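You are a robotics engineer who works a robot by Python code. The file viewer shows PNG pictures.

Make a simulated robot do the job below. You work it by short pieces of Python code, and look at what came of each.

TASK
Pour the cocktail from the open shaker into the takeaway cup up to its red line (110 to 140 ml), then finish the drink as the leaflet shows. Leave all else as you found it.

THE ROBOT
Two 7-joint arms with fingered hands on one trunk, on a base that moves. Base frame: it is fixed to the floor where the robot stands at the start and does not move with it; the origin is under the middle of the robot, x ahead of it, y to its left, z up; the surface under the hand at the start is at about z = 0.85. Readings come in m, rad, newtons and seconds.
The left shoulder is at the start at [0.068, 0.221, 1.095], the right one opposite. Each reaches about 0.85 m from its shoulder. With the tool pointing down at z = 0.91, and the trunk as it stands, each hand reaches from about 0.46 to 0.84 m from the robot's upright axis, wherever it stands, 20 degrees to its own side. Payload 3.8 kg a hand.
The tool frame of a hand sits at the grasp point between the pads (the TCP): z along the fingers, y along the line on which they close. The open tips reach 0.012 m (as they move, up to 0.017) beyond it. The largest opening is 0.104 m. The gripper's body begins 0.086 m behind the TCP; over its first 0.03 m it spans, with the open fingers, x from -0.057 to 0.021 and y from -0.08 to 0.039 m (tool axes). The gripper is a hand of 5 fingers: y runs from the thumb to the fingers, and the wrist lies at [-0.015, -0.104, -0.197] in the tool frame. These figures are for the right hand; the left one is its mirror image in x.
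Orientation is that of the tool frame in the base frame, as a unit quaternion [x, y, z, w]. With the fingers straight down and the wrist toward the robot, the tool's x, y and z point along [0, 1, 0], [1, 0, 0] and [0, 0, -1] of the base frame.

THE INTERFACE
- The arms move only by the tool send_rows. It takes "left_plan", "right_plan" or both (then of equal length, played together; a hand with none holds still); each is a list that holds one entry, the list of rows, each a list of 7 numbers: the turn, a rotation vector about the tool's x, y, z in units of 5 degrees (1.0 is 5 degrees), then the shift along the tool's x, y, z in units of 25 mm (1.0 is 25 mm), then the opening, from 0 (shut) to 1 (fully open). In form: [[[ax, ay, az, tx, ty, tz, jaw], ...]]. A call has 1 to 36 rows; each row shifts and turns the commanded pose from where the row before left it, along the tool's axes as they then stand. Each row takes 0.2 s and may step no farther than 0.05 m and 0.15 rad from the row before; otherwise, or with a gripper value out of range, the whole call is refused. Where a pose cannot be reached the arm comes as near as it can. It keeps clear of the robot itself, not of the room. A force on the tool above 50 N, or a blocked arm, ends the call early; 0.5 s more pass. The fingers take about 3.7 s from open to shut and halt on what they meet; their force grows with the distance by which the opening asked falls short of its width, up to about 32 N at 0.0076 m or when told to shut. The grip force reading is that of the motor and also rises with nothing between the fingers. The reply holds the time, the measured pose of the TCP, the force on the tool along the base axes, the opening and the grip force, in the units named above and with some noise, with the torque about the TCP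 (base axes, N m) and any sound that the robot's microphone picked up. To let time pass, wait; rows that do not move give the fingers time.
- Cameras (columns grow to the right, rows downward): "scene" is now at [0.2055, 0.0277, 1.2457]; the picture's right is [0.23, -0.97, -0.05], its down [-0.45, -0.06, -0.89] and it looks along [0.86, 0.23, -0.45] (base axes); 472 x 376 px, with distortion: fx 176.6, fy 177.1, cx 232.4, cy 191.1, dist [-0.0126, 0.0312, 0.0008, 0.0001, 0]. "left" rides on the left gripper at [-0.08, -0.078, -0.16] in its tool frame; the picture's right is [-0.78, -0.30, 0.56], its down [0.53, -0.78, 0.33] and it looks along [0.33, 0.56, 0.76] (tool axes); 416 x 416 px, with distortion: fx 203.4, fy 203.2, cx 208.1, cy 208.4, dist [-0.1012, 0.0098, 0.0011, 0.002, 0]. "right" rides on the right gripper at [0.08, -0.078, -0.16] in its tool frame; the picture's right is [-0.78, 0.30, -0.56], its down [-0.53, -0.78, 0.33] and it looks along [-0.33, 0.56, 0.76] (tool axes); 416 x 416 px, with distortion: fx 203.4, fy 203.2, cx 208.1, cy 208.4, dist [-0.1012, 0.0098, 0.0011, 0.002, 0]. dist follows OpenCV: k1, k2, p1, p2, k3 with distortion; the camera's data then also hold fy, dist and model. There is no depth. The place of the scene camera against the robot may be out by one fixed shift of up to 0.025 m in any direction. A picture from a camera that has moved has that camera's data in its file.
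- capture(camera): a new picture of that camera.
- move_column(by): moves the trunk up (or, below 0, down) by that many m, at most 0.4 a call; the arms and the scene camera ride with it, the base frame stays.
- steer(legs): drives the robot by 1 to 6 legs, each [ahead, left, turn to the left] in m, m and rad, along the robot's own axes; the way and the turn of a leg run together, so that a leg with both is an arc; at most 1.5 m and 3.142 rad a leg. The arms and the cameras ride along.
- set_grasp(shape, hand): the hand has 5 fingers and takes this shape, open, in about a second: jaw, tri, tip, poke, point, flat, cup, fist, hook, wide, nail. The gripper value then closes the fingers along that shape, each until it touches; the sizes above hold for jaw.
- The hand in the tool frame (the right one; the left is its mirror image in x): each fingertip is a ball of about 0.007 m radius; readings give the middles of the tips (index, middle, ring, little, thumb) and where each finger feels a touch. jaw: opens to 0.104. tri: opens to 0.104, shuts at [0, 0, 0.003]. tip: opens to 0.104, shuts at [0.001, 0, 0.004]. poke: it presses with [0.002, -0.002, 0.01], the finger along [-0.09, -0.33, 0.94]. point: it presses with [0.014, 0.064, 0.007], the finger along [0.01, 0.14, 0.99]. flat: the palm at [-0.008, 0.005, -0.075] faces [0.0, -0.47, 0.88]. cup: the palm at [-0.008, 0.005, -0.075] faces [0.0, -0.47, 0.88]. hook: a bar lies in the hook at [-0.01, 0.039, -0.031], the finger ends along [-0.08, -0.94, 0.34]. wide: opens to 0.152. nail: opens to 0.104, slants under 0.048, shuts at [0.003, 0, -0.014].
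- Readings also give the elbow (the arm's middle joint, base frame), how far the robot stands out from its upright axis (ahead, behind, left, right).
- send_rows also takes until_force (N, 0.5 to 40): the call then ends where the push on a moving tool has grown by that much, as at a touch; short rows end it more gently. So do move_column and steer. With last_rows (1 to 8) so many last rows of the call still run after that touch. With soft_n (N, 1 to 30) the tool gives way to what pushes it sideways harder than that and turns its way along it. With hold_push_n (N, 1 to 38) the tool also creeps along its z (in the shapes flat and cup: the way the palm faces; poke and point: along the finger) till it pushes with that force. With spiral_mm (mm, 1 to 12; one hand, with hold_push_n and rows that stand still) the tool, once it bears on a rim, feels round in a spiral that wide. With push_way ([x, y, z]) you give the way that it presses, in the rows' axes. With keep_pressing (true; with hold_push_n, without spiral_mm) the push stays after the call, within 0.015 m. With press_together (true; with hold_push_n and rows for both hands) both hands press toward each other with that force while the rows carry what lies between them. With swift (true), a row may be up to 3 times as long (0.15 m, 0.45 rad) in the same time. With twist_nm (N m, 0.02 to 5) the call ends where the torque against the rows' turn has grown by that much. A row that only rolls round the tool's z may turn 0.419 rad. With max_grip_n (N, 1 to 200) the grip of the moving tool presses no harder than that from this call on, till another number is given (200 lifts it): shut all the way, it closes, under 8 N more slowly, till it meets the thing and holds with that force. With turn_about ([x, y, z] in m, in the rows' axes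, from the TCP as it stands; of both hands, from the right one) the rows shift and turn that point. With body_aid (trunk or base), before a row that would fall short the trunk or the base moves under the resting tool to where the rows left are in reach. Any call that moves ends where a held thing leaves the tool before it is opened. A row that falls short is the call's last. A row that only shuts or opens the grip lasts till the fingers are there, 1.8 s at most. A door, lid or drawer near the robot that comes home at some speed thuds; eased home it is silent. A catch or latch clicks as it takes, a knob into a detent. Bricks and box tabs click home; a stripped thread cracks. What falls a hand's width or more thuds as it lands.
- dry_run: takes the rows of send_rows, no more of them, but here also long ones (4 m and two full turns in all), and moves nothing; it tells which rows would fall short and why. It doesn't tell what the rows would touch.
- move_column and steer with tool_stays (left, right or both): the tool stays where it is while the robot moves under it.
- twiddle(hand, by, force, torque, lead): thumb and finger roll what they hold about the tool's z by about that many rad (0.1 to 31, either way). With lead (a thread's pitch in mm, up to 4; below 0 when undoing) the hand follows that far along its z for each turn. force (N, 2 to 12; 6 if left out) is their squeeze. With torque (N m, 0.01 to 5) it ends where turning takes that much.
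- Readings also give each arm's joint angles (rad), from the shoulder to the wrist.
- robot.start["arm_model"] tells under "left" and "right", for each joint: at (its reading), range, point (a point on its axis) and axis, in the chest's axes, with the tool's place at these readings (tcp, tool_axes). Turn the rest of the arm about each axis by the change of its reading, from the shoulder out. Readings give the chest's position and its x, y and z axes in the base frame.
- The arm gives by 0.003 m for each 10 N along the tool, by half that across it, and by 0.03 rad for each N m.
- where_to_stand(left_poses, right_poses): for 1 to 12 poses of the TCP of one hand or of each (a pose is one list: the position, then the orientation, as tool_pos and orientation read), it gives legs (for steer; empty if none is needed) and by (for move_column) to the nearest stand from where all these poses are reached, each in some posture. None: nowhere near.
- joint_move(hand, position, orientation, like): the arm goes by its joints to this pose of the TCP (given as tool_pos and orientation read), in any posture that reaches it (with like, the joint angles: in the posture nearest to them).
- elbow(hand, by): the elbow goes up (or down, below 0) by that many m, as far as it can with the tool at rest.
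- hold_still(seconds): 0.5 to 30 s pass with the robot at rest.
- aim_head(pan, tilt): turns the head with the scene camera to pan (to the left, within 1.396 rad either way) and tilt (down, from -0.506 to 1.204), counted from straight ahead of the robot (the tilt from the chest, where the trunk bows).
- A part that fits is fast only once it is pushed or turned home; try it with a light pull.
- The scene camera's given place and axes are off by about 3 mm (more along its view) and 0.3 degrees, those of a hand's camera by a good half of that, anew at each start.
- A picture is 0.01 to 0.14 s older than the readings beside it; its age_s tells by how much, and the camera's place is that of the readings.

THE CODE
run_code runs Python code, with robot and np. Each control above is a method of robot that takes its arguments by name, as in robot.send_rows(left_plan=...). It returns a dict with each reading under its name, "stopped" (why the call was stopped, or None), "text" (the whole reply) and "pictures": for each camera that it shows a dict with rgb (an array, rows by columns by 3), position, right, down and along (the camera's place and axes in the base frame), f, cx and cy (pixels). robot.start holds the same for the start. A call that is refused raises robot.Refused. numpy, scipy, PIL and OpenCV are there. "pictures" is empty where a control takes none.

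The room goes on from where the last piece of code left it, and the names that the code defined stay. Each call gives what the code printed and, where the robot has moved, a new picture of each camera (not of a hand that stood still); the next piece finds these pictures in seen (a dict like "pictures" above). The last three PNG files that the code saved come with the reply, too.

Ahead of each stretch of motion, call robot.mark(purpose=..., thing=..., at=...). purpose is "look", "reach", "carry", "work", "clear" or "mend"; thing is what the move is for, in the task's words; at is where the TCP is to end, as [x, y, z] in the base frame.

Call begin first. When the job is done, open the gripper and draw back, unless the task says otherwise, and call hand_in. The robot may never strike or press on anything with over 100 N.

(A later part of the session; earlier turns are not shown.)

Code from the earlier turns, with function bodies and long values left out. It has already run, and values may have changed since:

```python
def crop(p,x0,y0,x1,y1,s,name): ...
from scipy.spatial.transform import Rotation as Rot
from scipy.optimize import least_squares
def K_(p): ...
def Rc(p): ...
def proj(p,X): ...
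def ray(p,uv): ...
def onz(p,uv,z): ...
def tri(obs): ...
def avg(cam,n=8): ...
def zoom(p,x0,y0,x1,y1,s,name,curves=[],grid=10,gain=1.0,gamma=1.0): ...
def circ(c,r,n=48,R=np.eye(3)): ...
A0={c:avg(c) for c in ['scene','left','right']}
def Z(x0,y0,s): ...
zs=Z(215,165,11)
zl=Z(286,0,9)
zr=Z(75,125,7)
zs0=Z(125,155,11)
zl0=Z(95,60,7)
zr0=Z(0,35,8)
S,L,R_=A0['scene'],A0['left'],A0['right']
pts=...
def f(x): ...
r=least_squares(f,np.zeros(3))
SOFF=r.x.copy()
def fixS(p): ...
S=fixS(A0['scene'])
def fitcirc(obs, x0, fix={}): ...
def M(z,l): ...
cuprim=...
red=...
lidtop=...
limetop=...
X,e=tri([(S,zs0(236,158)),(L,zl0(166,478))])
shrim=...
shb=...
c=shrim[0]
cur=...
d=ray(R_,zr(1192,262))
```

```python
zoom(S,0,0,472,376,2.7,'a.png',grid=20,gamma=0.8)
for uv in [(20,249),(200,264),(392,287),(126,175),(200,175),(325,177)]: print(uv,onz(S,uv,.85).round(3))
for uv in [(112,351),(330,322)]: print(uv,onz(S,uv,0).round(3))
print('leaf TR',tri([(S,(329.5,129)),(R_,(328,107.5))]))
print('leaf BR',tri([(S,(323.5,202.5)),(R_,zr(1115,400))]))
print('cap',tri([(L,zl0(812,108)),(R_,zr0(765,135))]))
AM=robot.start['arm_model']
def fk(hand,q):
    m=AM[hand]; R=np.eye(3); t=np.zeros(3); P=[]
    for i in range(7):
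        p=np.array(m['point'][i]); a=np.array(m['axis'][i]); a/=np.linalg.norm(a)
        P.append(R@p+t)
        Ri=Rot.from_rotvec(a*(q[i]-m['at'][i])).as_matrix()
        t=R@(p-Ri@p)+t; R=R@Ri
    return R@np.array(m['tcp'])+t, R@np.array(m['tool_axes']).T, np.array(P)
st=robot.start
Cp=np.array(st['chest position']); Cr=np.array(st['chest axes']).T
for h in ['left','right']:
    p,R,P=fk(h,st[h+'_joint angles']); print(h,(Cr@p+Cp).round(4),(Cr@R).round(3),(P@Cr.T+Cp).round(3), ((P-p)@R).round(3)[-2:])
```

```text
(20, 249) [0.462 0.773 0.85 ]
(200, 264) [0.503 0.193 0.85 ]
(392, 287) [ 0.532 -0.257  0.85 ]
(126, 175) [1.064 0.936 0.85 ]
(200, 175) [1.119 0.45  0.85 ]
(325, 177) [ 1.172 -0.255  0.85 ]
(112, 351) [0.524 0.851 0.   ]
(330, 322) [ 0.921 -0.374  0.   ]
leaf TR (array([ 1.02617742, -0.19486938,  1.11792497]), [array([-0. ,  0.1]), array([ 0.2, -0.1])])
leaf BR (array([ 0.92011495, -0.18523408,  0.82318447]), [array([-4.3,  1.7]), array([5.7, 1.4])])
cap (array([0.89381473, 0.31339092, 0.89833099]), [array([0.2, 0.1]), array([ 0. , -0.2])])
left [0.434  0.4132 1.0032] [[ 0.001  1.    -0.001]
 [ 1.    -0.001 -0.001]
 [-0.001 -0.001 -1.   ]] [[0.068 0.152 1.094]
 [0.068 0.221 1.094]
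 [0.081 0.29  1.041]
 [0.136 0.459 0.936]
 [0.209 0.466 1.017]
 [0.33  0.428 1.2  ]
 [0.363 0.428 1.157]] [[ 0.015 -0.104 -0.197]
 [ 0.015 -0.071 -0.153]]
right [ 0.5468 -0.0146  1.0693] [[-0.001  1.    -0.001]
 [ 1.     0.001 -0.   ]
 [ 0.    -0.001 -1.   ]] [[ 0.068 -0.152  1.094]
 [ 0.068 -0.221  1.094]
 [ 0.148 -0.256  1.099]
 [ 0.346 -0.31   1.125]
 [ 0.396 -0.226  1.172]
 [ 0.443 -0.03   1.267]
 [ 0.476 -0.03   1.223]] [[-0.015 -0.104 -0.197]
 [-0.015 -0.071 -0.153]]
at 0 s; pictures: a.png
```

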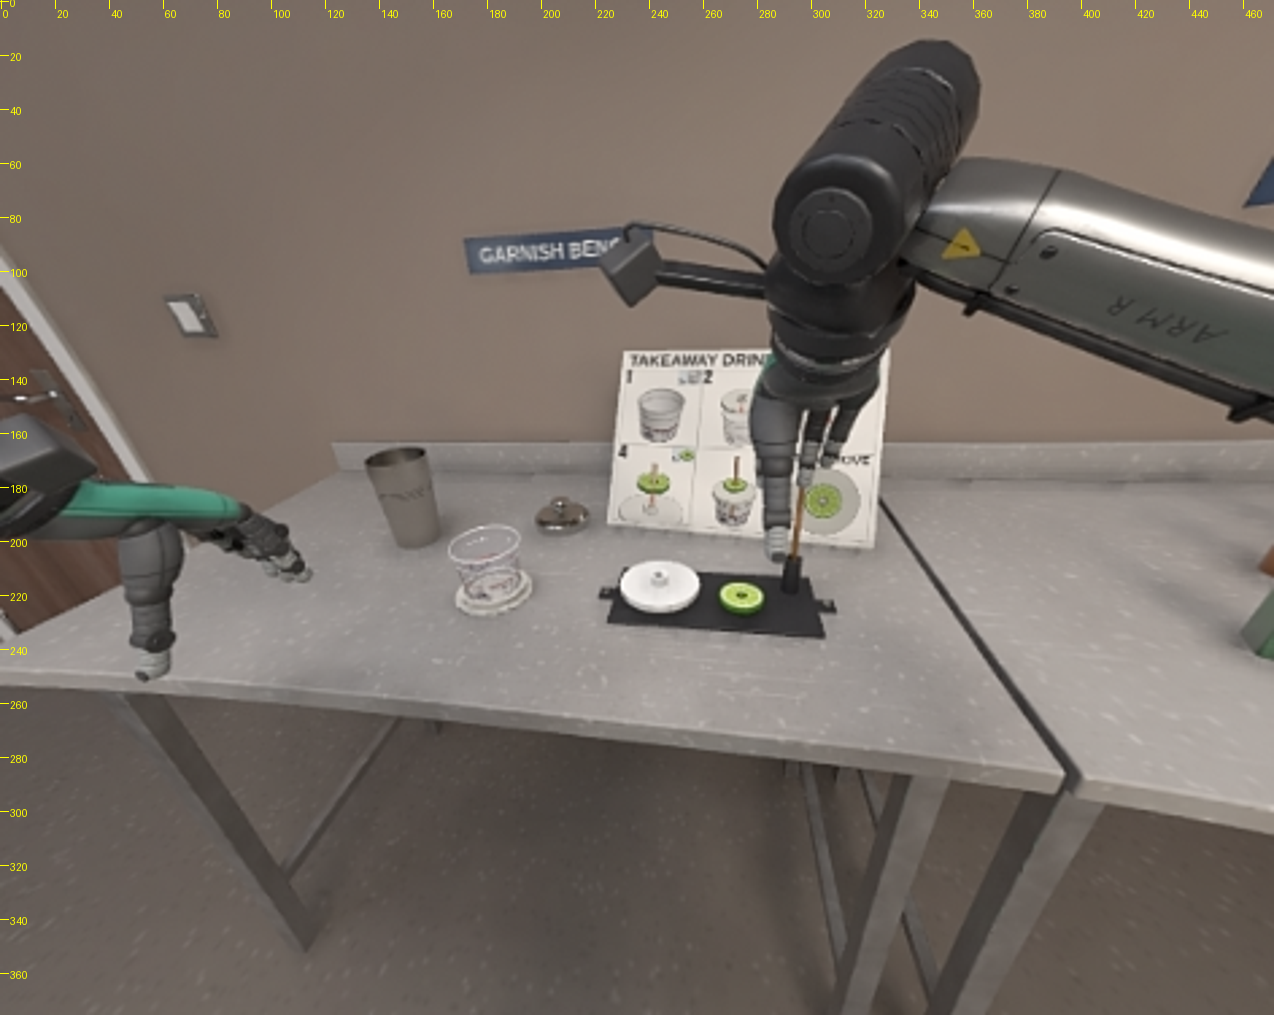

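```python
from scipy.spatial.transform import Slerp
rad=np.radians
def Rz(a): return Rot.from_euler('z',a,degrees=True).as_matrix()
def Ry(a): return Rot.from_euler('y',a,degrees=True).as_matrix()
def Rx(a): return Rot.from_euler('x',a,degrees=True).as_matrix()
DOWN=np.array([[0,1,0],[1,0,0],[0,0,-1.]]).T
SIDE_L=np.array([[0,0,-1.],[0,1,0],[1,0,0]]).T
def ik(hand,q,p,R,Cp,Cr,it=60):
    q=np.array(q,float); rg=np.array(AM[hand]['range'])
    pt=Cr.T@(p-Cp); Rt=Cr.T@R
    def err(q):
        a,b,_=fk(hand,q); return np.r_[pt-a,0.25*Rot.from_matrix(Rt@b.T).as_rotvec()]
    for i in range(it):
        e=err(q)
        if np.linalg.norm(e)<2e-4: break
        J=np.array([(e-err(q+1e-5*np.eye(7)[j]))/1e-5 for j in range(7)]).T
        m=np.clip(np.minimum(q-rg[:,0],rg[:,1]-q)/0.3,0.05,1); W=np.diag(m)
        dq=W@J.T@np.linalg.solve(J@W@J.T+1e-5*np.eye(6),e)
        q=np.clip(q+dq*min(1,0.2/np.abs(dq).max()),rg[:,0],rg[:,1])
    return q,np.linalg.norm(err(q))
def interp(a,b,n):
    sl=Slerp([0,1],Rot.from_matrix([a[1],b[1]]))
    return [(np.array(a[0])+(np.array(b[0])-a[0])*t,sl(t).as_matrix()) for t in np.linspace(0,1,n+1)[1:]]
def sim(hand,q,keys,Cp,Cr,n=8):
    a,b,_=fk(hand,q); cur=(Cr@a+Cp,Cr@b)
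    for k in keys:
        for p,R in interp(cur,k,n): q,e=ik(hand,q,p,R,Cp,Cr)
        P=fk(hand,q)[2]@Cr.T+Cp
        print(np.round(k[0],3),q.round(2),'err %.4f'%e,'elb',P[3].round(2),'wr',P[5].round(3)); cur=k
    return q
w=np.array([0.443,-0.03,1.267]); ax=Cr@np.array(AM['right']['axis'][5])
for s in [-.08,-.06,-.04,0,.04,.05,.06]: print(s,proj(S,w+s*ax).round(0),np.linalg.norm(w+s*ax-S['position']).round(3))
# shaker model
def vol(th,rt=.043,rb=.031,H=.148):
    h=np.linspace(0,H,300); r=rt+(rb-rt)*h/H   # h below rim
    x0=rt-h/np.tan(rad(th)); u=np.clip(x0/r,-1,1)
    return np.trapezoid(r*r*(np.arccos(u)-u*np.sqrt(1-u*u)),h)*1e6
print([(t,int(vol(t))) for t in range(20,90,5)])
SH=np.array([0.807,0.545]); CUP=np.array([0.687,0.339])
def shaker_grasp(SH,head=-45,pitch=10,z=0.94,deep=0.018):
    R=Rz(head)@Ry(pitch)@SIDE_L
    return np.r_[SH,z]+R[:,2]*deep,R
G=shaker_grasp(SH)
def pourpose(G,SH,th,lip,yaw,dir0,ztop=1.002,rt=0.044):
    d=np.array([np.cos(rad(dir0)),np.sin(rad(dir0)),0]); lip0=np.r_[SH,ztop]+rt*d
    Q=Rz(yaw)@Rot.from_rotvec(np.cross([0,0,1],d)*rad(th)).as_matrix()
    return np.array(lip)+Q@(G[0]-lip0),Q@G[1]
for base in [(0.13,0.25)]:
    C2=Cp+np.r_[base,0]
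    keys=[(G[0]-0.1*G[1][:,2],G[1]),G,(G[0]+[0,0,.04],G[1])]+[pourpose(G,SH,t,[0.697,0.356,z],-15,-100) for t,z in [(30,1.0),(60,.96),(85,.95)]]
    sim('left',st['left_joint angles'],keys,C2,Cr)
    Rr=Rz(40)@DOWN
    keys=[([.707,.108,.96],Rr),([.707,.108,.89],Rr),([.687,.339,.97],Rr),([.75,-.06,1.0],Rr),([.75,-.06,1.1],Rr),([.687,.339,1.11],Rr),([.687,.339,1.0],Rr),([.7,0,.875],Rr)]
    sim('right',st['right_joint angles'],keys,C2,Cr)
```

```text
-0.08 [[354.  22.]] 0.319
-0.06 [[346.  32.]] 0.301
-0.04 [[338.  43.]] 0.284
0 [[322.  66.]] 0.249
0.04 [[305.  90.]] 0.217
0.05 [[300.  96.]] 0.209
0.06 [[296. 103.]] 0.202
[(20, 555), (25, 531), (30, 507), (35, 481), (40, 452), (45, 419), (50, 382), (55, 339), (60, 287), (65, 221), (70, 151), (75, 86), (80, 33), (85, 0)]
[0.75  0.602 0.954] [ 0.51 -0.02  0.61  1.9   0.78 -1.06  0.67] err 0.0000 elb [0.31 0.48 0.82] wr [0.537 0.667 0.974]
[0.82  0.532 0.937] [ 0.61 -0.12  0.47  1.72  0.61 -0.88  0.66] err 0.0000 elb [0.34 0.45 0.84] wr [0.606 0.598 0.956]
[0.82  0.532 0.977] [ 0.67 -0.12  0.46  1.77  0.53 -0.96  0.74] err 0.0000 elb [0.35 0.45 0.85] wr [0.606 0.598 0.996]
[0.736 0.406 0.961] [ 0.37 -0.09  0.17  2.1   0.59 -0.94  0.38] err 0.0000 elb [0.27 0.45 0.81] wr [0.542 0.512 0.991]
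[0.741 0.416 0.957] [ 0.33  0.09  0.07  2.11  0.56 -0.76  0.06] err 0.0001 elb [0.26 0.5  0.81] wr [0.539 0.507 0.99 ]
[0.739 0.411 0.978] [ 0.34  0.21 -0.03  2.16  0.45 -0.69 -0.14] err 0.0001 elb [0.27 0.53 0.81] wr [0.531 0.489 1.007]
[0.707 0.108 0.96 ] [ 1.71  0.92 -1.31  1.75 -1.66  1.14 -3.  ] err 0.0007 elb [ 0.4  -0.19  1.09] wr [0.637 0.029 1.157]
[0.707 0.108 0.89 ] [ 1.61  0.94 -1.39  1.77 -1.74  1.   -3.  ] err 0.0001 elb [ 0.39 -0.19  1.07] wr [0.637 0.029 1.087]
[0.687 0.339 0.97 ] [ 1.75  0.31 -1.34  1.55 -1.93  1.24 -2.58] err 0.0000 elb [ 0.48 -0.03  1.09] wr [0.617 0.26  1.167]
[ 0.75 -0.06  1.  ] [ 1.57  0.95 -0.93  1.33 -1.57  1.39 -3.  ] err 0.1323 elb [ 0.39 -0.2   1.07] wr [ 0.684 -0.139  1.2  ]
[ 0.75 -0.06  1.1 ] [ 1.82  0.84 -0.95  1.14 -1.57  1.58 -3.  ] err 0.1328 elb [ 0.41 -0.17  1.12] wr [ 0.684 -0.139  1.299]
[0.687 0.339 1.11 ] [ 2.01  0.21 -1.25  1.33 -1.71  1.4  -2.69] err 0.0000 elb [ 0.48 -0.01  1.17] wr [0.617 0.26  1.307]
[0.687 0.339 1.   ] [ 1.84  0.3  -1.36  1.52 -1.85  1.25 -2.59] err 0.0000 elb [ 0.48 -0.03  1.12] wr [0.617 0.26  1.197]
[0.7   0.    0.875] [ 1.51  1.16 -1.31  1.74 -1.57  0.97 -3.  ] err 0.0774 elb [ 0.34 -0.23  1.06] wr [ 0.631 -0.078  1.073]
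at 0 s; pictures: none, as the robot has not moved
```

```python
LAST=dict(robot.start)
def pose(h,r=None):
    r=r or LAST
    return np.array(r[h+'_tool_pos']),Rot.from_quat(r[h+'_orientation']).as_matrix()
def torows(start,poses,jaws):
    rows=[];p0,R0=start
    if np.isscalar(jaws): jaws=[jaws]*len(poses)
    for (p,R),j in zip(poses,jaws):
        rv=Rot.from_matrix(R0.T@R).as_rotvec(); t=R0.T@(np.array(p)-p0)
        rows.append([float(x) for x in np.r_[np.degrees(rv)/5,t/0.025,j]]); p0,R0=np.array(p),R
    return rows
from scipy.interpolate import PchipInterpolator
def path(keys,n=None,step=0.03,astep=0.1,ease=True):
    P=np.array([k[0] for k in keys],float); Rs=Rot.from_matrix([k[1] for k in keys])
    d=[max(np.linalg.norm(P[i+1]-P[i])/step,(Rs[i].inv()*Rs[i+1]).magnitude()/astep,1e-6) for i in range(len(P)-1)]
    s=np.r_[0,np.cumsum(d)]
    if n is None: n=max(1,int(np.ceil(s[-1]*(1.3 if ease else 1))))
    u=np.linspace(0,1,n+1)[1:]
    if ease: u=0.5*u+0.5*(0.5-0.5*np.cos(np.pi*u))
    t=np.clip(u*s[-1],0,s[-1]); f=PchipInterpolator(s,P); sl=Slerp(s,Rs)
    return [(f(x),sl(x).as_matrix()) for x in t]
off=np.array([0.13,0.22,0])
k=[pose('left'),(G[0]-0.1*G[1][:,2]-off,G[1]),(G[0]-off,G[1])]
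rows=torows(k[0],path(k),1.0); print(len(rows))
r=robot.dry_run(left_plan=[rows]); print(r)
def pq(p,R): return [float(x) for x in np.r_[p,Rot.from_matrix(R).as_quat()]]
lp=[pq(*G)]+[pq(*pourpose(G,SH,t,[0.697,0.356,z],-15,-100)) for t,z in [(30,1.0),(60,.96),(85,.95)]]
rp=[pq(p,Rz(y)@DOWN) for p,y in [([.707,.108,.89],20),([.687,.339,.94],30),([.75,-.06,1.1],0),([.687,.339,1.11],30),([.7,0,.875],15)]]
print(robot.where_to_stand(left_poses=lp,right_poses=rp))
```

```text
25
{'stopped': None, 'text': 'every row is in reach\nleft fingertips at the last pose, as now bent (base frame): [[0.732, 0.35, 0.943], [0.732, 0.352, 0.926], [0.727, 0.358, 0.91], [0.71, 0.371, 0.899], [0.648, 0.269, 0.937]]', 'every row is in reach': '', 'left fingertips at the last pose, as now bent (base frame)': [[0.732, 0.35, 0.943], [0.732, 0.352, 0.926], [0.727, 0.358, 0.91], [0.71, 0.371, 0.899], [0.648, 0.269, 0.937]], 'pictures': {}}
{'stopped': None, 'text': 'legs: [[0.225, 0.225, 0.0]]\nby: 0.0', 'legs': [[0.225, 0.225, 0.0]], 'by': 0.0, 'pictures': {}}
at 0 s; pictures: scene
```

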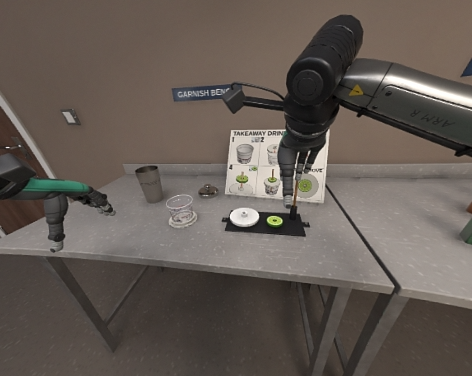

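```python
def upd(r,show=True):
    global LAST
    LAST={**LAST,**r}
    if show: print(r['text'])
    return r
robot.mark(purpose='reach',thing='shaker',at=[0.585,0.634,1.084])
upd(robot.move_column(by=0.08),False)
upd(robot.steer(legs=[[0.15,0.22,0.0]]))
```

```text
time: 3.8
left_tool_pos: [0.5775, 0.6389, 1.0819]
left_orientation: [0.707, 0.707, 0.0, 0.002]
left_force: [0.4, 0.3, -0.9]
left_wrist_torque: [0.02, 0.02, 0.04]
left_width: 0.1037
left_finger_force: 0.0
left_shape: jaw
left_fingertips: [[-0.0062, 0.0582, 0.003], [0.0106, 0.058, 0.0036], [0.0276, 0.0602, -0.0002], [0.043, 0.0564, -0.0187], [-0.0001, -0.059, 0.0024]]
left_joint angles: [0.384, 0.965, 0.405, 2.065, 1.054, -1.801, 0.197]
left_elbow: [0.251, 0.6907, 1.0405]
right_tool_pos: [0.692, 0.2098, 1.1502]
right_orientation: [0.707, 0.707, -0.001, 0.0]
right_force: [0.3, -0.1, -0.7]
right_wrist_torque: [-0.02, 0.02, 0.02]
right_width: 0.1036
right_finger_force: 0.1
right_shape: jaw
right_fingertips: [[0.0058, 0.0573, 0.0032], [-0.0108, 0.0587, 0.0038], [-0.0278, 0.0587, 0.0008], [-0.043, 0.0572, -0.0194], [0.0003, -0.0584, 0.0022]]
right_joint angles: [1.894, 0.422, -1.361, 1.597, -1.955, 1.606, -2.016]
right_elbow: [0.4542, -0.0905, 1.2477]
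trunk travel left (down, up): [-0.258, 0.198]
robot x, y, heading: [0.1464, 0.2229, 0.002]
stands out: [0.624, 0.381, 0.541, 0.382]
chest position: [0.1462, 0.2237, 1.1872]
chest axes: [[0.9945, 0.0015, -0.1051], [-0.0016, 1.0, -0.0013], [0.1051, 0.0015, 0.9945]]
head pan, tilt: [0.237, 0.274]
at 4 s; pictures: scene, right, left
```

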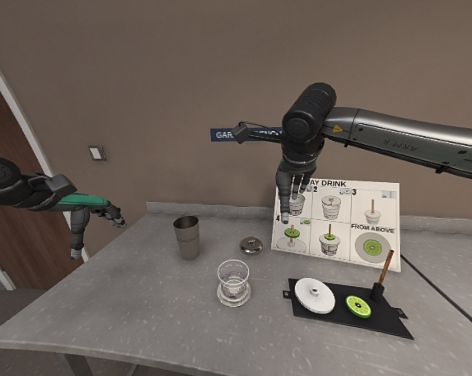

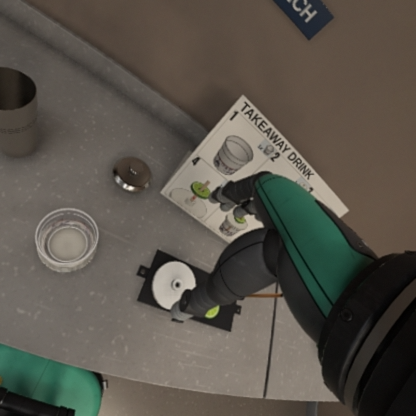

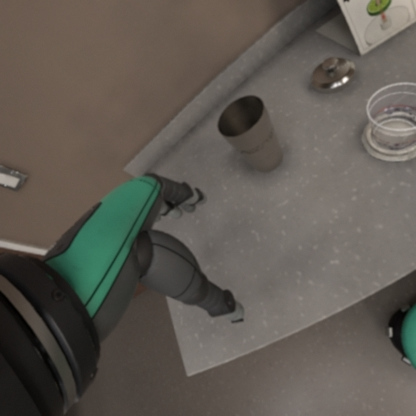

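```python
A1={c:avg(c,6) for c in ['scene','left','right']}
S1,L1,R1=fixS(A1['scene']),A1['left'],A1['right']
def line(a,b,n=20): return np.linspace(a,b,n)
cur=[circ([*SH,1.002],.044),circ([*SH,.85],.032),circ([*CUP,.9304],.046),circ([*CUP,.888],.0404),circ(lidtop[0][:3],.052),circ(limetop[0][:3],.0263),line([.75,-.06,.853],[.75,-.06,1.024])]
zoom(S1,160,200,420,345,5,'a.png',cur)
zoom(L1,206,70,416,185,6,'b.png',cur)
zoom(R1,0,55,210,320,4.5,'c.png',cur)
```

```text
at 4 s; pictures: a.png, b.png, c.png
```

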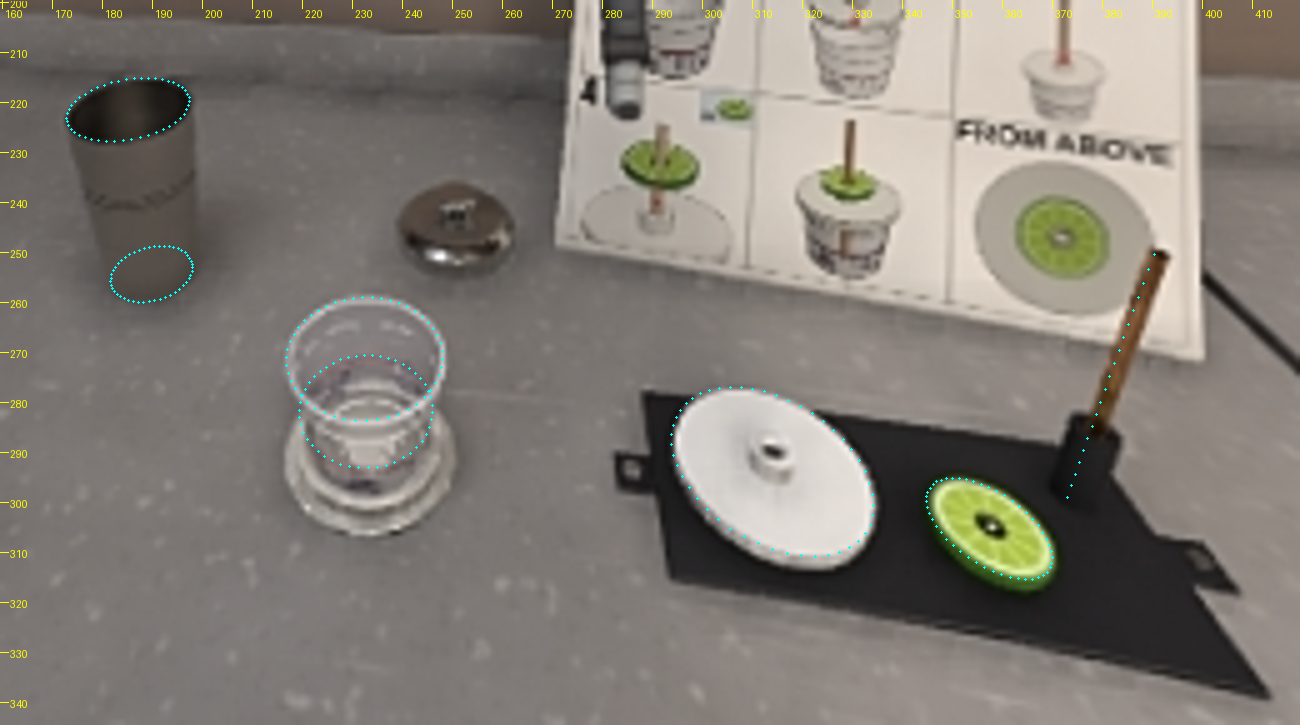

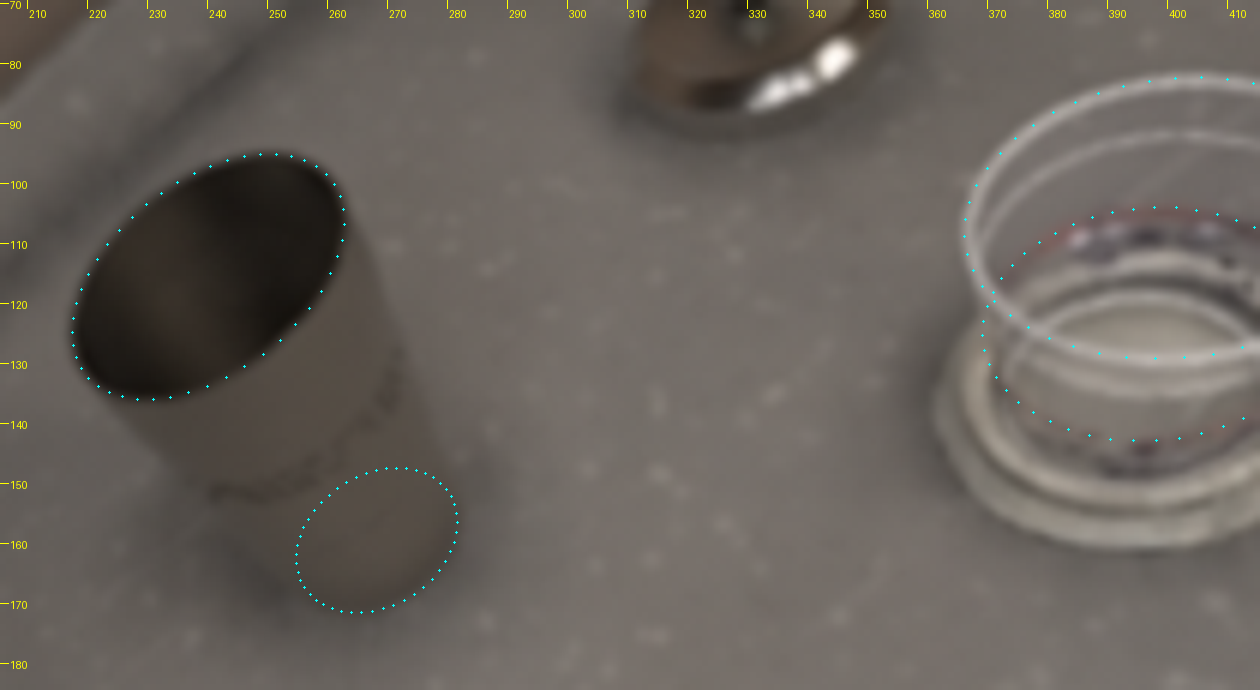

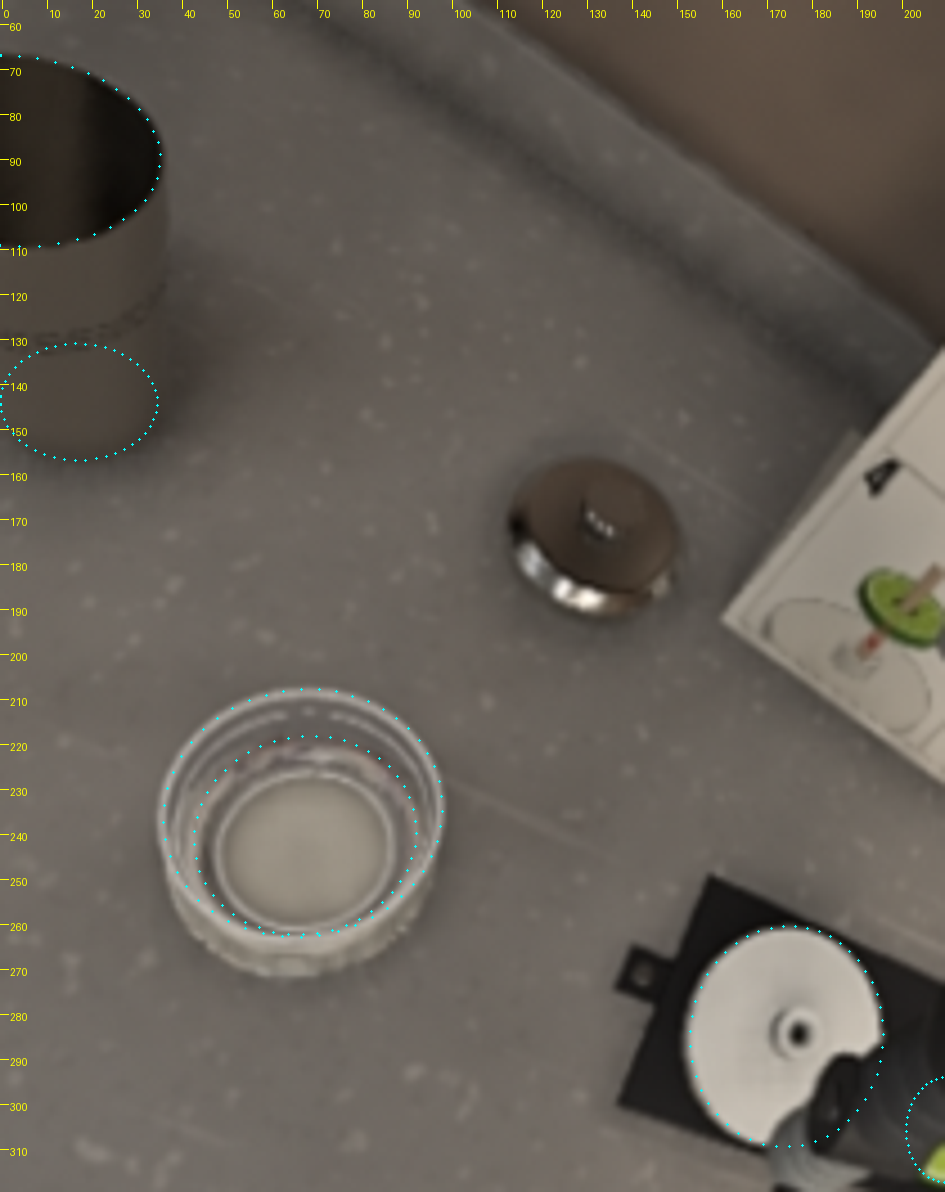

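```python
def chest(): return np.array(LAST['chest position']),np.array(LAST['chest axes']).T
CAMT={}
for h in ['left','right']:
    p,R=pose(h); c=A1[h]; CAMT[h]=(R.T@(c['position']-p),Rc(c)@R)
def vcam(h,p,R):
    q=dict(A1[h]); q['position']=np.array(p)+R@CAMT[h][0]; m=CAMT[h][1]@R.T
    q['right'],q['down'],q['along']=m; return q
for y in [20,25,30,35,40]:
    k=([.703,.112,.935],Rz(y)@DOWN)
    sim('right',LAST['right_joint angles'],[k],*chest())
    uv=proj(vcam('right',*k),np.r_[circ([*CUP,.93],.046),circ([*CUP,.86],.04)]); print(y,uv.min(0).round(),uv.max(0).round(),proj(vcam('right',*k),[.697,.356,.96]).round())
for hd in [-45,-55]:
    G=shaker_grasp(SH,head=hd)
    keys=[(G[0]-0.1*G[1][:,2],G[1]),G,(G[0]+[0,0,.04],G[1])]+[pourpose(G,SH,t,[0.697,0.356,z],-15,hd-55) for t,z in [(30,1.0),(60,.96),(85,.95)]]
    sim('left',LAST['left_joint angles'],keys,*chest())
    for k in keys[-2:]:
        v=vcam('left',*k); print(v['position'].round(3),proj(v,[[*CUP,.888],[.697,.356,.955]]).round())
```

```text
[0.703 0.112 0.935] [ 1.51  0.83 -1.52  1.81 -2.12  1.02 -2.38] err 0.0000 elb [ 0.4  -0.19  1.15] wr [0.61  0.062 1.132]
20 [-25.  35.] [ 87. 147.] [[36. 24.]]
[0.703 0.112 0.935] [ 1.5   0.84 -1.5   1.79 -2.06  0.98 -2.51] err 0.0000 elb [ 0.4  -0.2   1.15] wr [0.615 0.054 1.132]
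25 [-0. 33.] [104. 140.] [[60. 23.]]
[0.703 0.112 0.935] [ 1.49  0.85 -1.49  1.77 -1.99  0.95 -2.65] err 0.0000 elb [ 0.4  -0.2   1.15] wr [0.62  0.047 1.132]
30 [23. 32.] [120. 134.] [[82. 23.]]
[0.703 0.112 0.935] [ 1.48  0.85 -1.47  1.75 -1.92  0.93 -2.79] err 0.0000 elb [ 0.4  -0.2   1.14] wr [0.626 0.04  1.132]
35 [45. 32.] [135. 131.] [[103.  26.]]
[0.703 0.112 0.935] [ 1.47  0.85 -1.46  1.72 -1.83  0.91 -2.93] err 0.0000 elb [ 0.4  -0.2   1.14] wr [0.633 0.033 1.132]
40 [66. 34.] [149. 129.] [[122.  29.]]
[0.75  0.602 0.954] [ 0.34  0.06  0.61  1.65  1.02 -0.87  0.42] err 0.0000 elb [0.28 0.48 0.91] wr [0.537 0.667 0.974]
[0.82  0.532 0.937] [ 0.47 -0.03  0.48  1.46  0.9  -0.7   0.39] err 0.0000 elb [0.31 0.45 0.92] wr [0.607 0.598 0.956]
[0.82  0.532 0.977] [ 0.5  -0.04  0.48  1.55  0.78 -0.77  0.52] err 0.0001 elb [0.32 0.45 0.92] wr [0.607 0.598 0.996]
[0.736 0.406 0.961] [ 0.18 -0.04  0.22  1.9   0.86 -0.74  0.1 ] err 0.0000 elb [0.24 0.44 0.89] wr [0.542 0.512 0.991]
[0.741 0.416 0.957] [ 0.14  0.11  0.11  1.91  0.87 -0.55 -0.27] err 0.0001 elb [0.23 0.48 0.89] wr [0.539 0.507 0.99 ]
[0.739 0.411 0.978] [ 0.13  0.21  0.01  1.98  0.75 -0.45 -0.48] err 0.0001 elb [0.22 0.51 0.9 ] wr [0.531 0.489 1.007]
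[0.559 0.41  1.028] [[329. 329.]
 [295. 254.]]
[0.547 0.384 1.008] [[363. 305.]
 [291. 242.]]
[0.761 0.611 0.954] [ 0.45  0.19  0.62  1.43  1.2  -1.03  0.27] err 0.0000 elb [0.3  0.52 0.92] wr [0.562 0.713 0.974]
[0.817 0.53  0.937] [ 0.53  0.07  0.49  1.34  1.09 -0.86  0.25] err 0.0000 elb [0.33 0.48 0.93] wr [0.619 0.632 0.956]
[0.817 0.53  0.977] [ 0.55  0.08  0.47  1.43  1.   -0.91  0.39] err 0.0000 elb [0.33 0.48 0.93] wr [0.619 0.632 0.996]
[0.744 0.398 0.961] [ 0.29 -0.    0.26  1.76  1.06 -0.9  -0.06] err 0.0000 elb [0.27 0.45 0.9 ] wr [0.571 0.537 0.991]
[0.751 0.408 0.957] [ 0.25  0.08  0.19  1.78  1.14 -0.76 -0.56] err 0.0001 elb [0.26 0.47 0.9 ] wr [0.568 0.532 0.99 ]
[0.748 0.403 0.978] [ 0.22  0.14  0.12  1.87  1.15 -0.66 -0.9 ] err 0.0001 elb [0.25 0.49 0.9 ] wr [0.557 0.516 1.007]
[0.57  0.433 1.028] [[329. 326.]
 [295. 254.]]
[0.554 0.41  1.008] [[362. 302.]
 [291. 242.]]
at 4 s; pictures: none, as the robot has not moved
```

```python
CMD={h:pose(h) for h in ['left','right']}
def go(left=None,right=None,jl=1.0,jr=1.0,show=True,dry=False,**kw):
    a={}
    if left is not None: a['left_plan']=[torows(CMD['left'],left,jl)]
    if right is not None: a['right_plan']=[torows(CMD['right'],right,jr)]
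    if dry:
        t=robot.dry_run(**a)['text']; print(t); return t.startswith('every row')
    r=upd(robot.send_rows(**a,**kw),False)
    for h,pl in [('left',left),('right',right)]:
        if pl is None: continue
        p,R=pose(h)
        if show:
            print(h,'t',r['time'],'pos',p,'err mm',((p-pl[-1][0])*1000).round(1),'rot err deg',np.degrees(Rot.from_matrix(R@pl[-1][1].T).as_rotvec()).round(1))
            print('\n'.join('  '+l for l in r['text'].split('\n') if l.startswith(h) and 'tool_pos' not in l and 'orientation' not in l and 'shape' not in l))
        CMD[h]=(p,R) if r['stopped'] else (np.array(pl[-1][0],float),pl[-1][1])
    ex=[l for l in r['text'].split('\n') if not l.startswith(('left_','right_','time','trunk','robot x','stands','chest','head'))]
    if ex or r['stopped']: print('STOP:',r['stopped'],ex)
    return r
G=shaker_grasp(SH,head=-45)
pre=(G[0]-0.09*G[1][:,2],G[1])
RH=(np.array([.703,.112,.94]),Rz(32)@DOWN)
pl=path([CMD['left'],pre],n=20); pr=path([CMD['right'],RH],n=20)
if go(pl,pr,dry=True):
    robot.mark(purpose='reach',thing='shaker',at=list(map(float,G[0])))
    go(pl,pr)
```

```text
every row is in reach
left fingertips at the last pose, as now bent (base frame): [[0.801, 0.632, 0.96], [0.8, 0.634, 0.943], [0.796, 0.64, 0.927], [0.779, 0.653, 0.916], [0.717, 0.551, 0.954]]
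right fingertips at the last pose, as now bent (base frame): [[0.748, 0.147, 0.937], [0.758, 0.133, 0.936], [0.767, 0.118, 0.94], [0.773, 0.105, 0.959], [0.652, 0.079, 0.938]]
left t 8.3 pos [0.7574 0.5933 0.9535] err mm [ 0.5 -1.8  1. ] rot err deg [ 0.1 -0.  -0.1]
  left_force: [0.1, 0.3, 0.3]
  left_wrist_torque: [-0.02, -0.03, 0.01]
  left_width: 0.1037
  left_finger_force: 0.0
  left_fingertips: [[-0.0062, 0.0582, 0.003], [0.0106, 0.058, 0.0036], [0.0276, 0.0602, -0.0002], [0.043, 0.0564, -0.0187], [-0.0001, -0.059, 0.0024]]
  left_joint angles: [0.269, 0.197, 0.463, 1.632, 1.084, -0.733, 0.531]
  left_elbow: [0.259, 0.5116, 0.9095]
  left joints allow a turn about the tool's z of: [1.745, -2.618]
right t 8.3 pos [0.7012 0.1111 0.9391] err mm [-1.8 -0.9 -0.9] rot err deg [-0.3  0.2  0.3]
  right_force: [-0.4, 0.1, -0.6]
  right_wrist_torque: [-0.02, 0.01, -0.03]
  right_width: 0.1036
  right_finger_force: 0.2
  right_fingertips: [[0.0058, 0.0573, 0.0032], [-0.0108, 0.0587, 0.0038], [-0.0278, 0.0587, 0.0008], [-0.043, 0.0572, -0.0194], [0.0003, -0.0584, 0.0022]]
  right_joint angles: [1.491, 0.843, -1.471, 1.759, -1.953, 0.962, -2.71]
  right_elbow: [0.3984, -0.1959, 1.1461]
  right joints allow a turn about the tool's z of: [2.967, -0.175]
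STOP: None ["left joints allow a turn about the tool's z of: [1.745, -2.618]", "right joints allow a turn about the tool's z of: [2.967, -0.175]"]
at 8 s; pictures: scene, right, left
```

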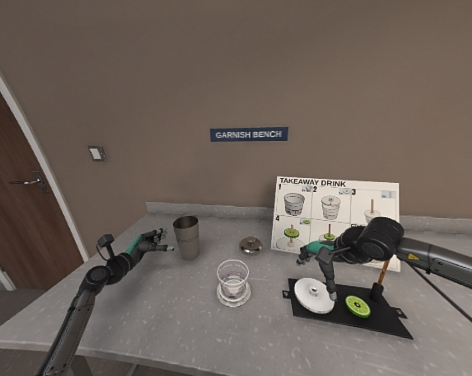

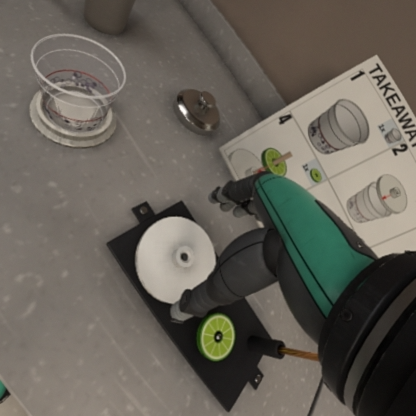

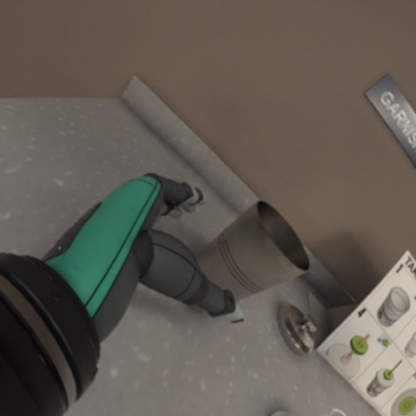

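```python
A2={c:avg(c,8) for c in ['scene','left','right']}
S2,L2,R2=fixS(A2['scene']),A2['left'],A2['right']
print(LAST['robot x, y, heading'],LAST['chest position'])
zoom(L2,180,180,330,330,6,'b.png',cur)
zoom(R2,15,20,145,160,8,'c.png',cur)
zoom(R2,15,20,145,160,8,'a.png')
```

```text
[0.1462, 0.2225, 0.002] [0.1442, 0.2232, 1.1853]
at 8 s; pictures: b.png, c.png, a.png
```

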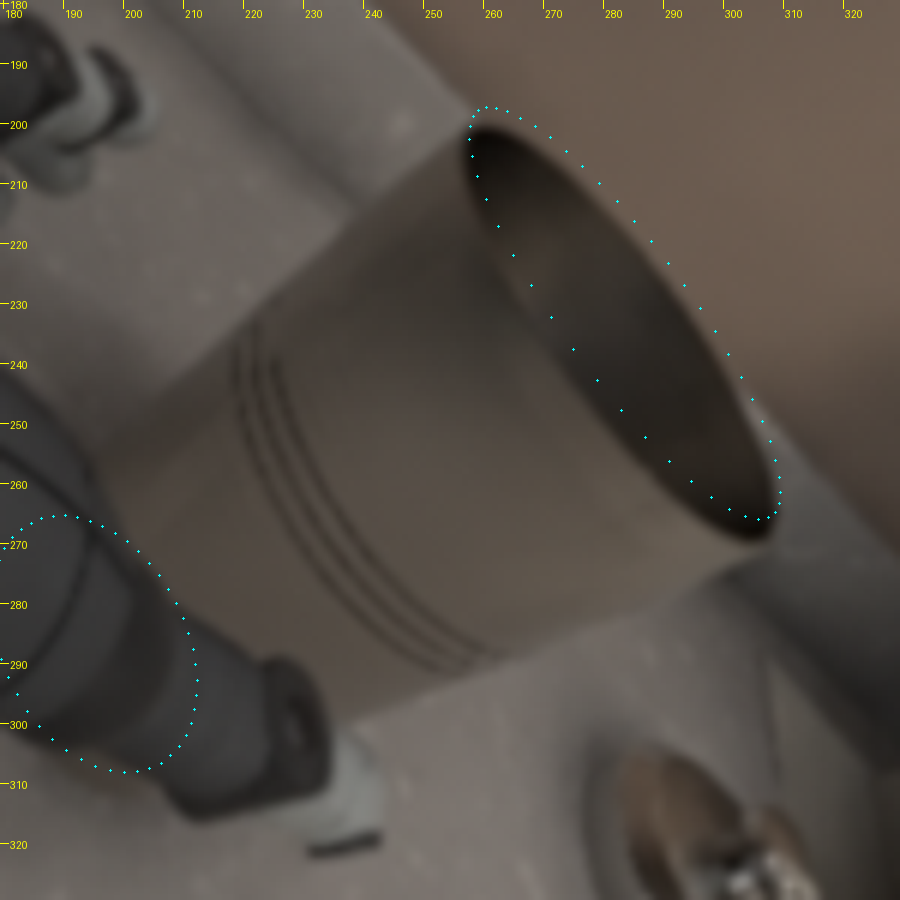

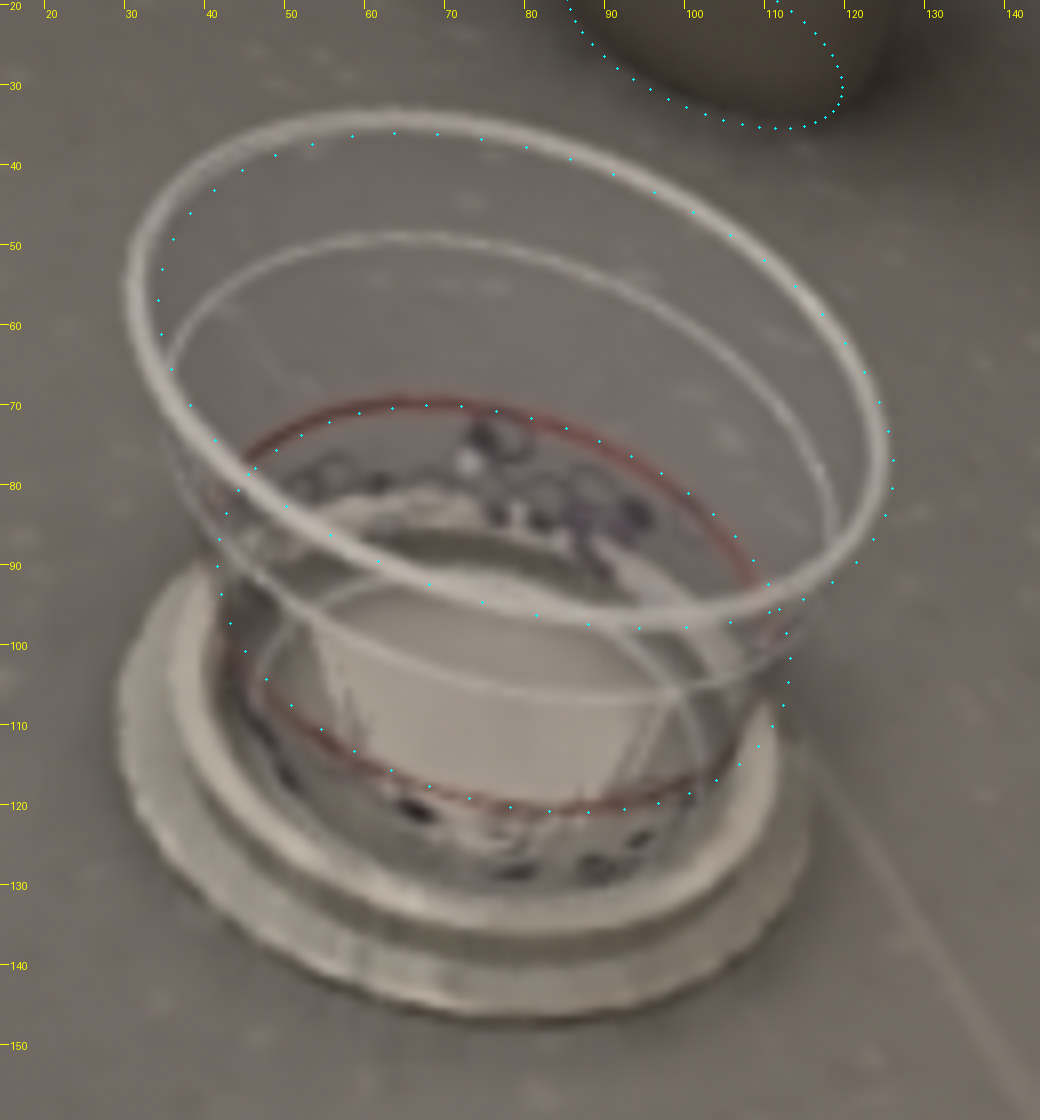

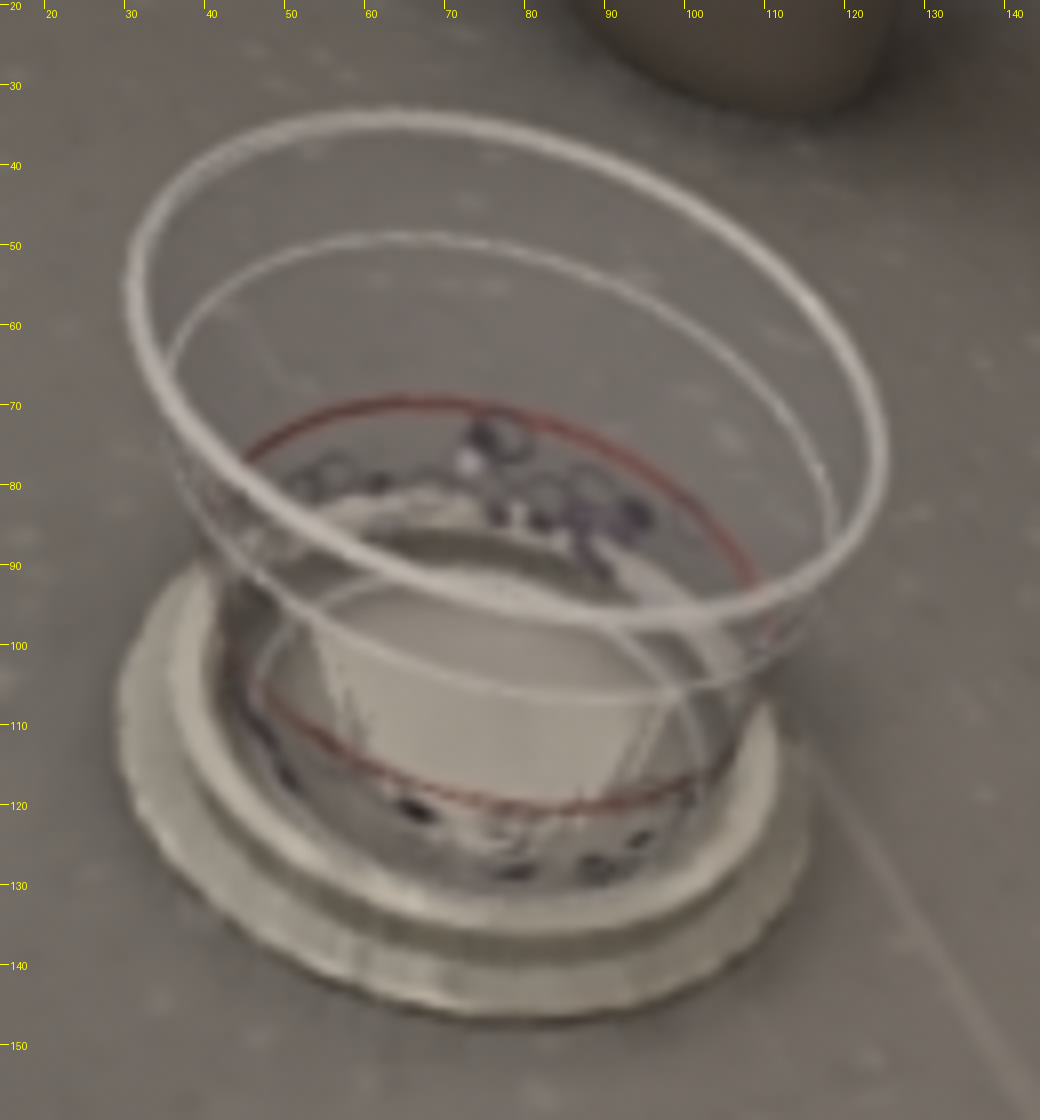

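```python
zl2=Z(180,180,6); zl1=Z(206,70,6); zr2=Z(15,20,8); zr1=Z(0,55,4.5)
o_sh=[(L2,M(zl2,[(463,150),(485,126),(540,147),(620,222),(700,330),(760,440),(778,510),(755,542),(700,518),(620,440),(545,340)])),
(L1,M(zl1,[(72,330),(100,255),(170,190),(270,153),(325,172),(344,220),(320,295),(240,368),(140,400),(90,380)]))]
print(fitcirc(o_sh,[*SH,1.002,.044])); print(fitcirc(o_sh[:1],[*SH,1.002,.044],fix={3:.0435}))
o_rim=[(R2,M(zr2,[(135,285),(165,205),(260,140),(400,118),(550,142),(700,215),(820,320),(878,440),(850,540),(770,595),(650,617),(500,600),(350,548),(230,465),(160,370)])),
 (L,M(zl0,[(760,440),(790,355),(870,272),(985,227),(1050,250),(1067,305),(1035,390),(910,498),(835,514),(780,493)])),
 (R_,M(zr0,[(10,128),(84,135),(200,178),(275,248),(297,310),(260,392),(170,443),(50,459)])),
 (L1,M(zl1,[(970,230),(1000,155),(1080,102),(1190,79),(1250,84),(1000,312),(1080,350),(1170,359),(1240,350)])),
 (R1,M(zr1,[(162,815),(200,735),(305,692),(400,728),(441,810),(400,895),(295,936),(200,900)]))]
print(fitcirc(o_rim,[*CUP,.93,.046])); print(fitcirc(o_rim[:1],[*CUP,.93,.046],fix={3:.046}))
o_red=[(R2,M(zr2,[(250,455),(320,415),(410,402),(530,420),(650,475),(730,545),(755,585),(700,783),(560,810),(420,783),(310,735)]))]
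print(fitcirc(o_red,[*CUP,.888,.04],fix={1:.339}))
print('rib',fitcirc([(R2,M(zr2,[(170,365),(230,285),(400,236),(560,265),(720,350),(820,470),(720,683),(600,700),(450,677),(310,612)]))],[*CUP,.91,.043],fix={1:.339}))
print('bottom',fitcirc([(R2,M(zr2,[(255,690),(285,635),(360,590),(620,635),(675,695),(700,760)])),(R1,M(zr1,[(217,850),(245,793),(305,771),(365,793),(391,848),(365,903),(303,927),(243,907)]))],[*CUP,.857,.035]))
```

```text
(array([0.8082, 0.5432, 0.999 , 0.0448]), np.float64(0.69))
(array([0.801 , 0.5451, 1.0008, 0.0435]), np.float64(0.13))
(array([0.6852, 0.3394, 0.9318, 0.0459]), np.float64(0.45))
(array([0.6848, 0.34  , 0.9316, 0.046 ]), np.float64(0.16))
(array([0.6845, 0.339 , 0.8888, 0.0403]), np.float64(0.19))
rib (array([0.6847, 0.339 , 0.9153, 0.0437]), np.float64(0.1))
bottom (array([0.6854, 0.3402, 0.8574, 0.0338]), np.float64(0.33))
at 8 s; pictures: none, as the robot has not moved
```

```python
CMD={h:(pose(h)[0],CMD[h][1]) for h in ['left','right']}
SH=np.array([0.804,0.5438]); CUP=np.array([0.685,0.3395])
G=shaker_grasp(SH,head=-45)
go(path([CMD['left'],G],n=8))
```

```text
left t 10.4 pos [0.8165 0.5309 0.9383] err mm [-0.  -0.4  1.4] rot err deg [ 0.2  0.  -0.1]
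  left_force: [0.7, 1.1, 0.0]
  left_wrist_torque: [0.0, 0.03, -0.05]
  left_width: 0.1037
  left_finger_force: 0.1
  left_fingertips: [[-0.006, 0.0592, 0.0027], [0.0106, 0.058, 0.0036], [0.0276, 0.0602, -0.0002], [0.043, 0.0564, -0.0187], [-0.0001, -0.059, 0.0024]]
  left_touch: [[-0.0091, 0.0365, -0.0362], -, -, -, -]
  left_joint angles: [0.374, 0.23, 0.213, 1.471, 0.986, -0.51, 0.653]
  left_elbow: [0.2866, 0.514, 0.9152]
  left joints allow a turn about the tool's z of: [0.175, -2.269]
STOP: None ["left joints allow a turn about the tool's z of: [0.175, -2.269]"]
at 10 s; pictures: scene, left
```

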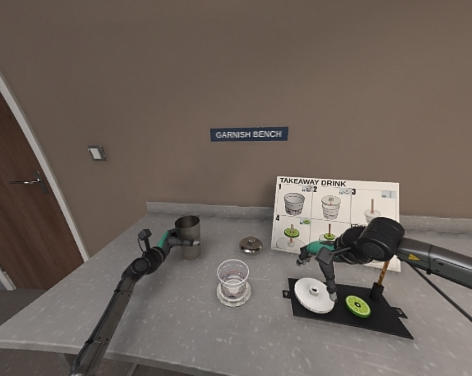

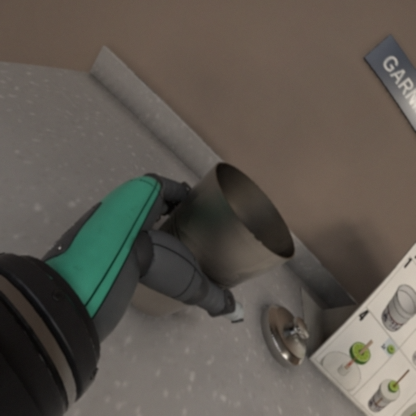

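```python
L3=avg('left',6); S3=fixS(avg('scene',6))
cur=[circ([*SH,1.001],.044),circ([*SH,.85],.032)]
zoom(L3,110,140,320,340,5,'a.png',cur,gamma=.7)
zoom(S3,110,200,230,300,9,'b.png',cur,gamma=.7)
keys=[CMD['left'],(G[0]+[0,0,.04],G[1])]+[pourpose(G,SH,t,[0.695,0.356,z],-15,-100) for t,z in [(30,1.0),(60,.96),(85,.95)]]
go(path(keys),dry=True)
```

```text
every row is in reach
left fingertips at the last pose, as now bent (base frame): [[0.77, 0.395, 1.025], [0.776, 0.411, 1.024], [0.778, 0.428, 1.028], [0.766, 0.447, 1.037], [0.706, 0.422, 0.929]]
at 10 s; pictures: scene, a.png, b.png
```

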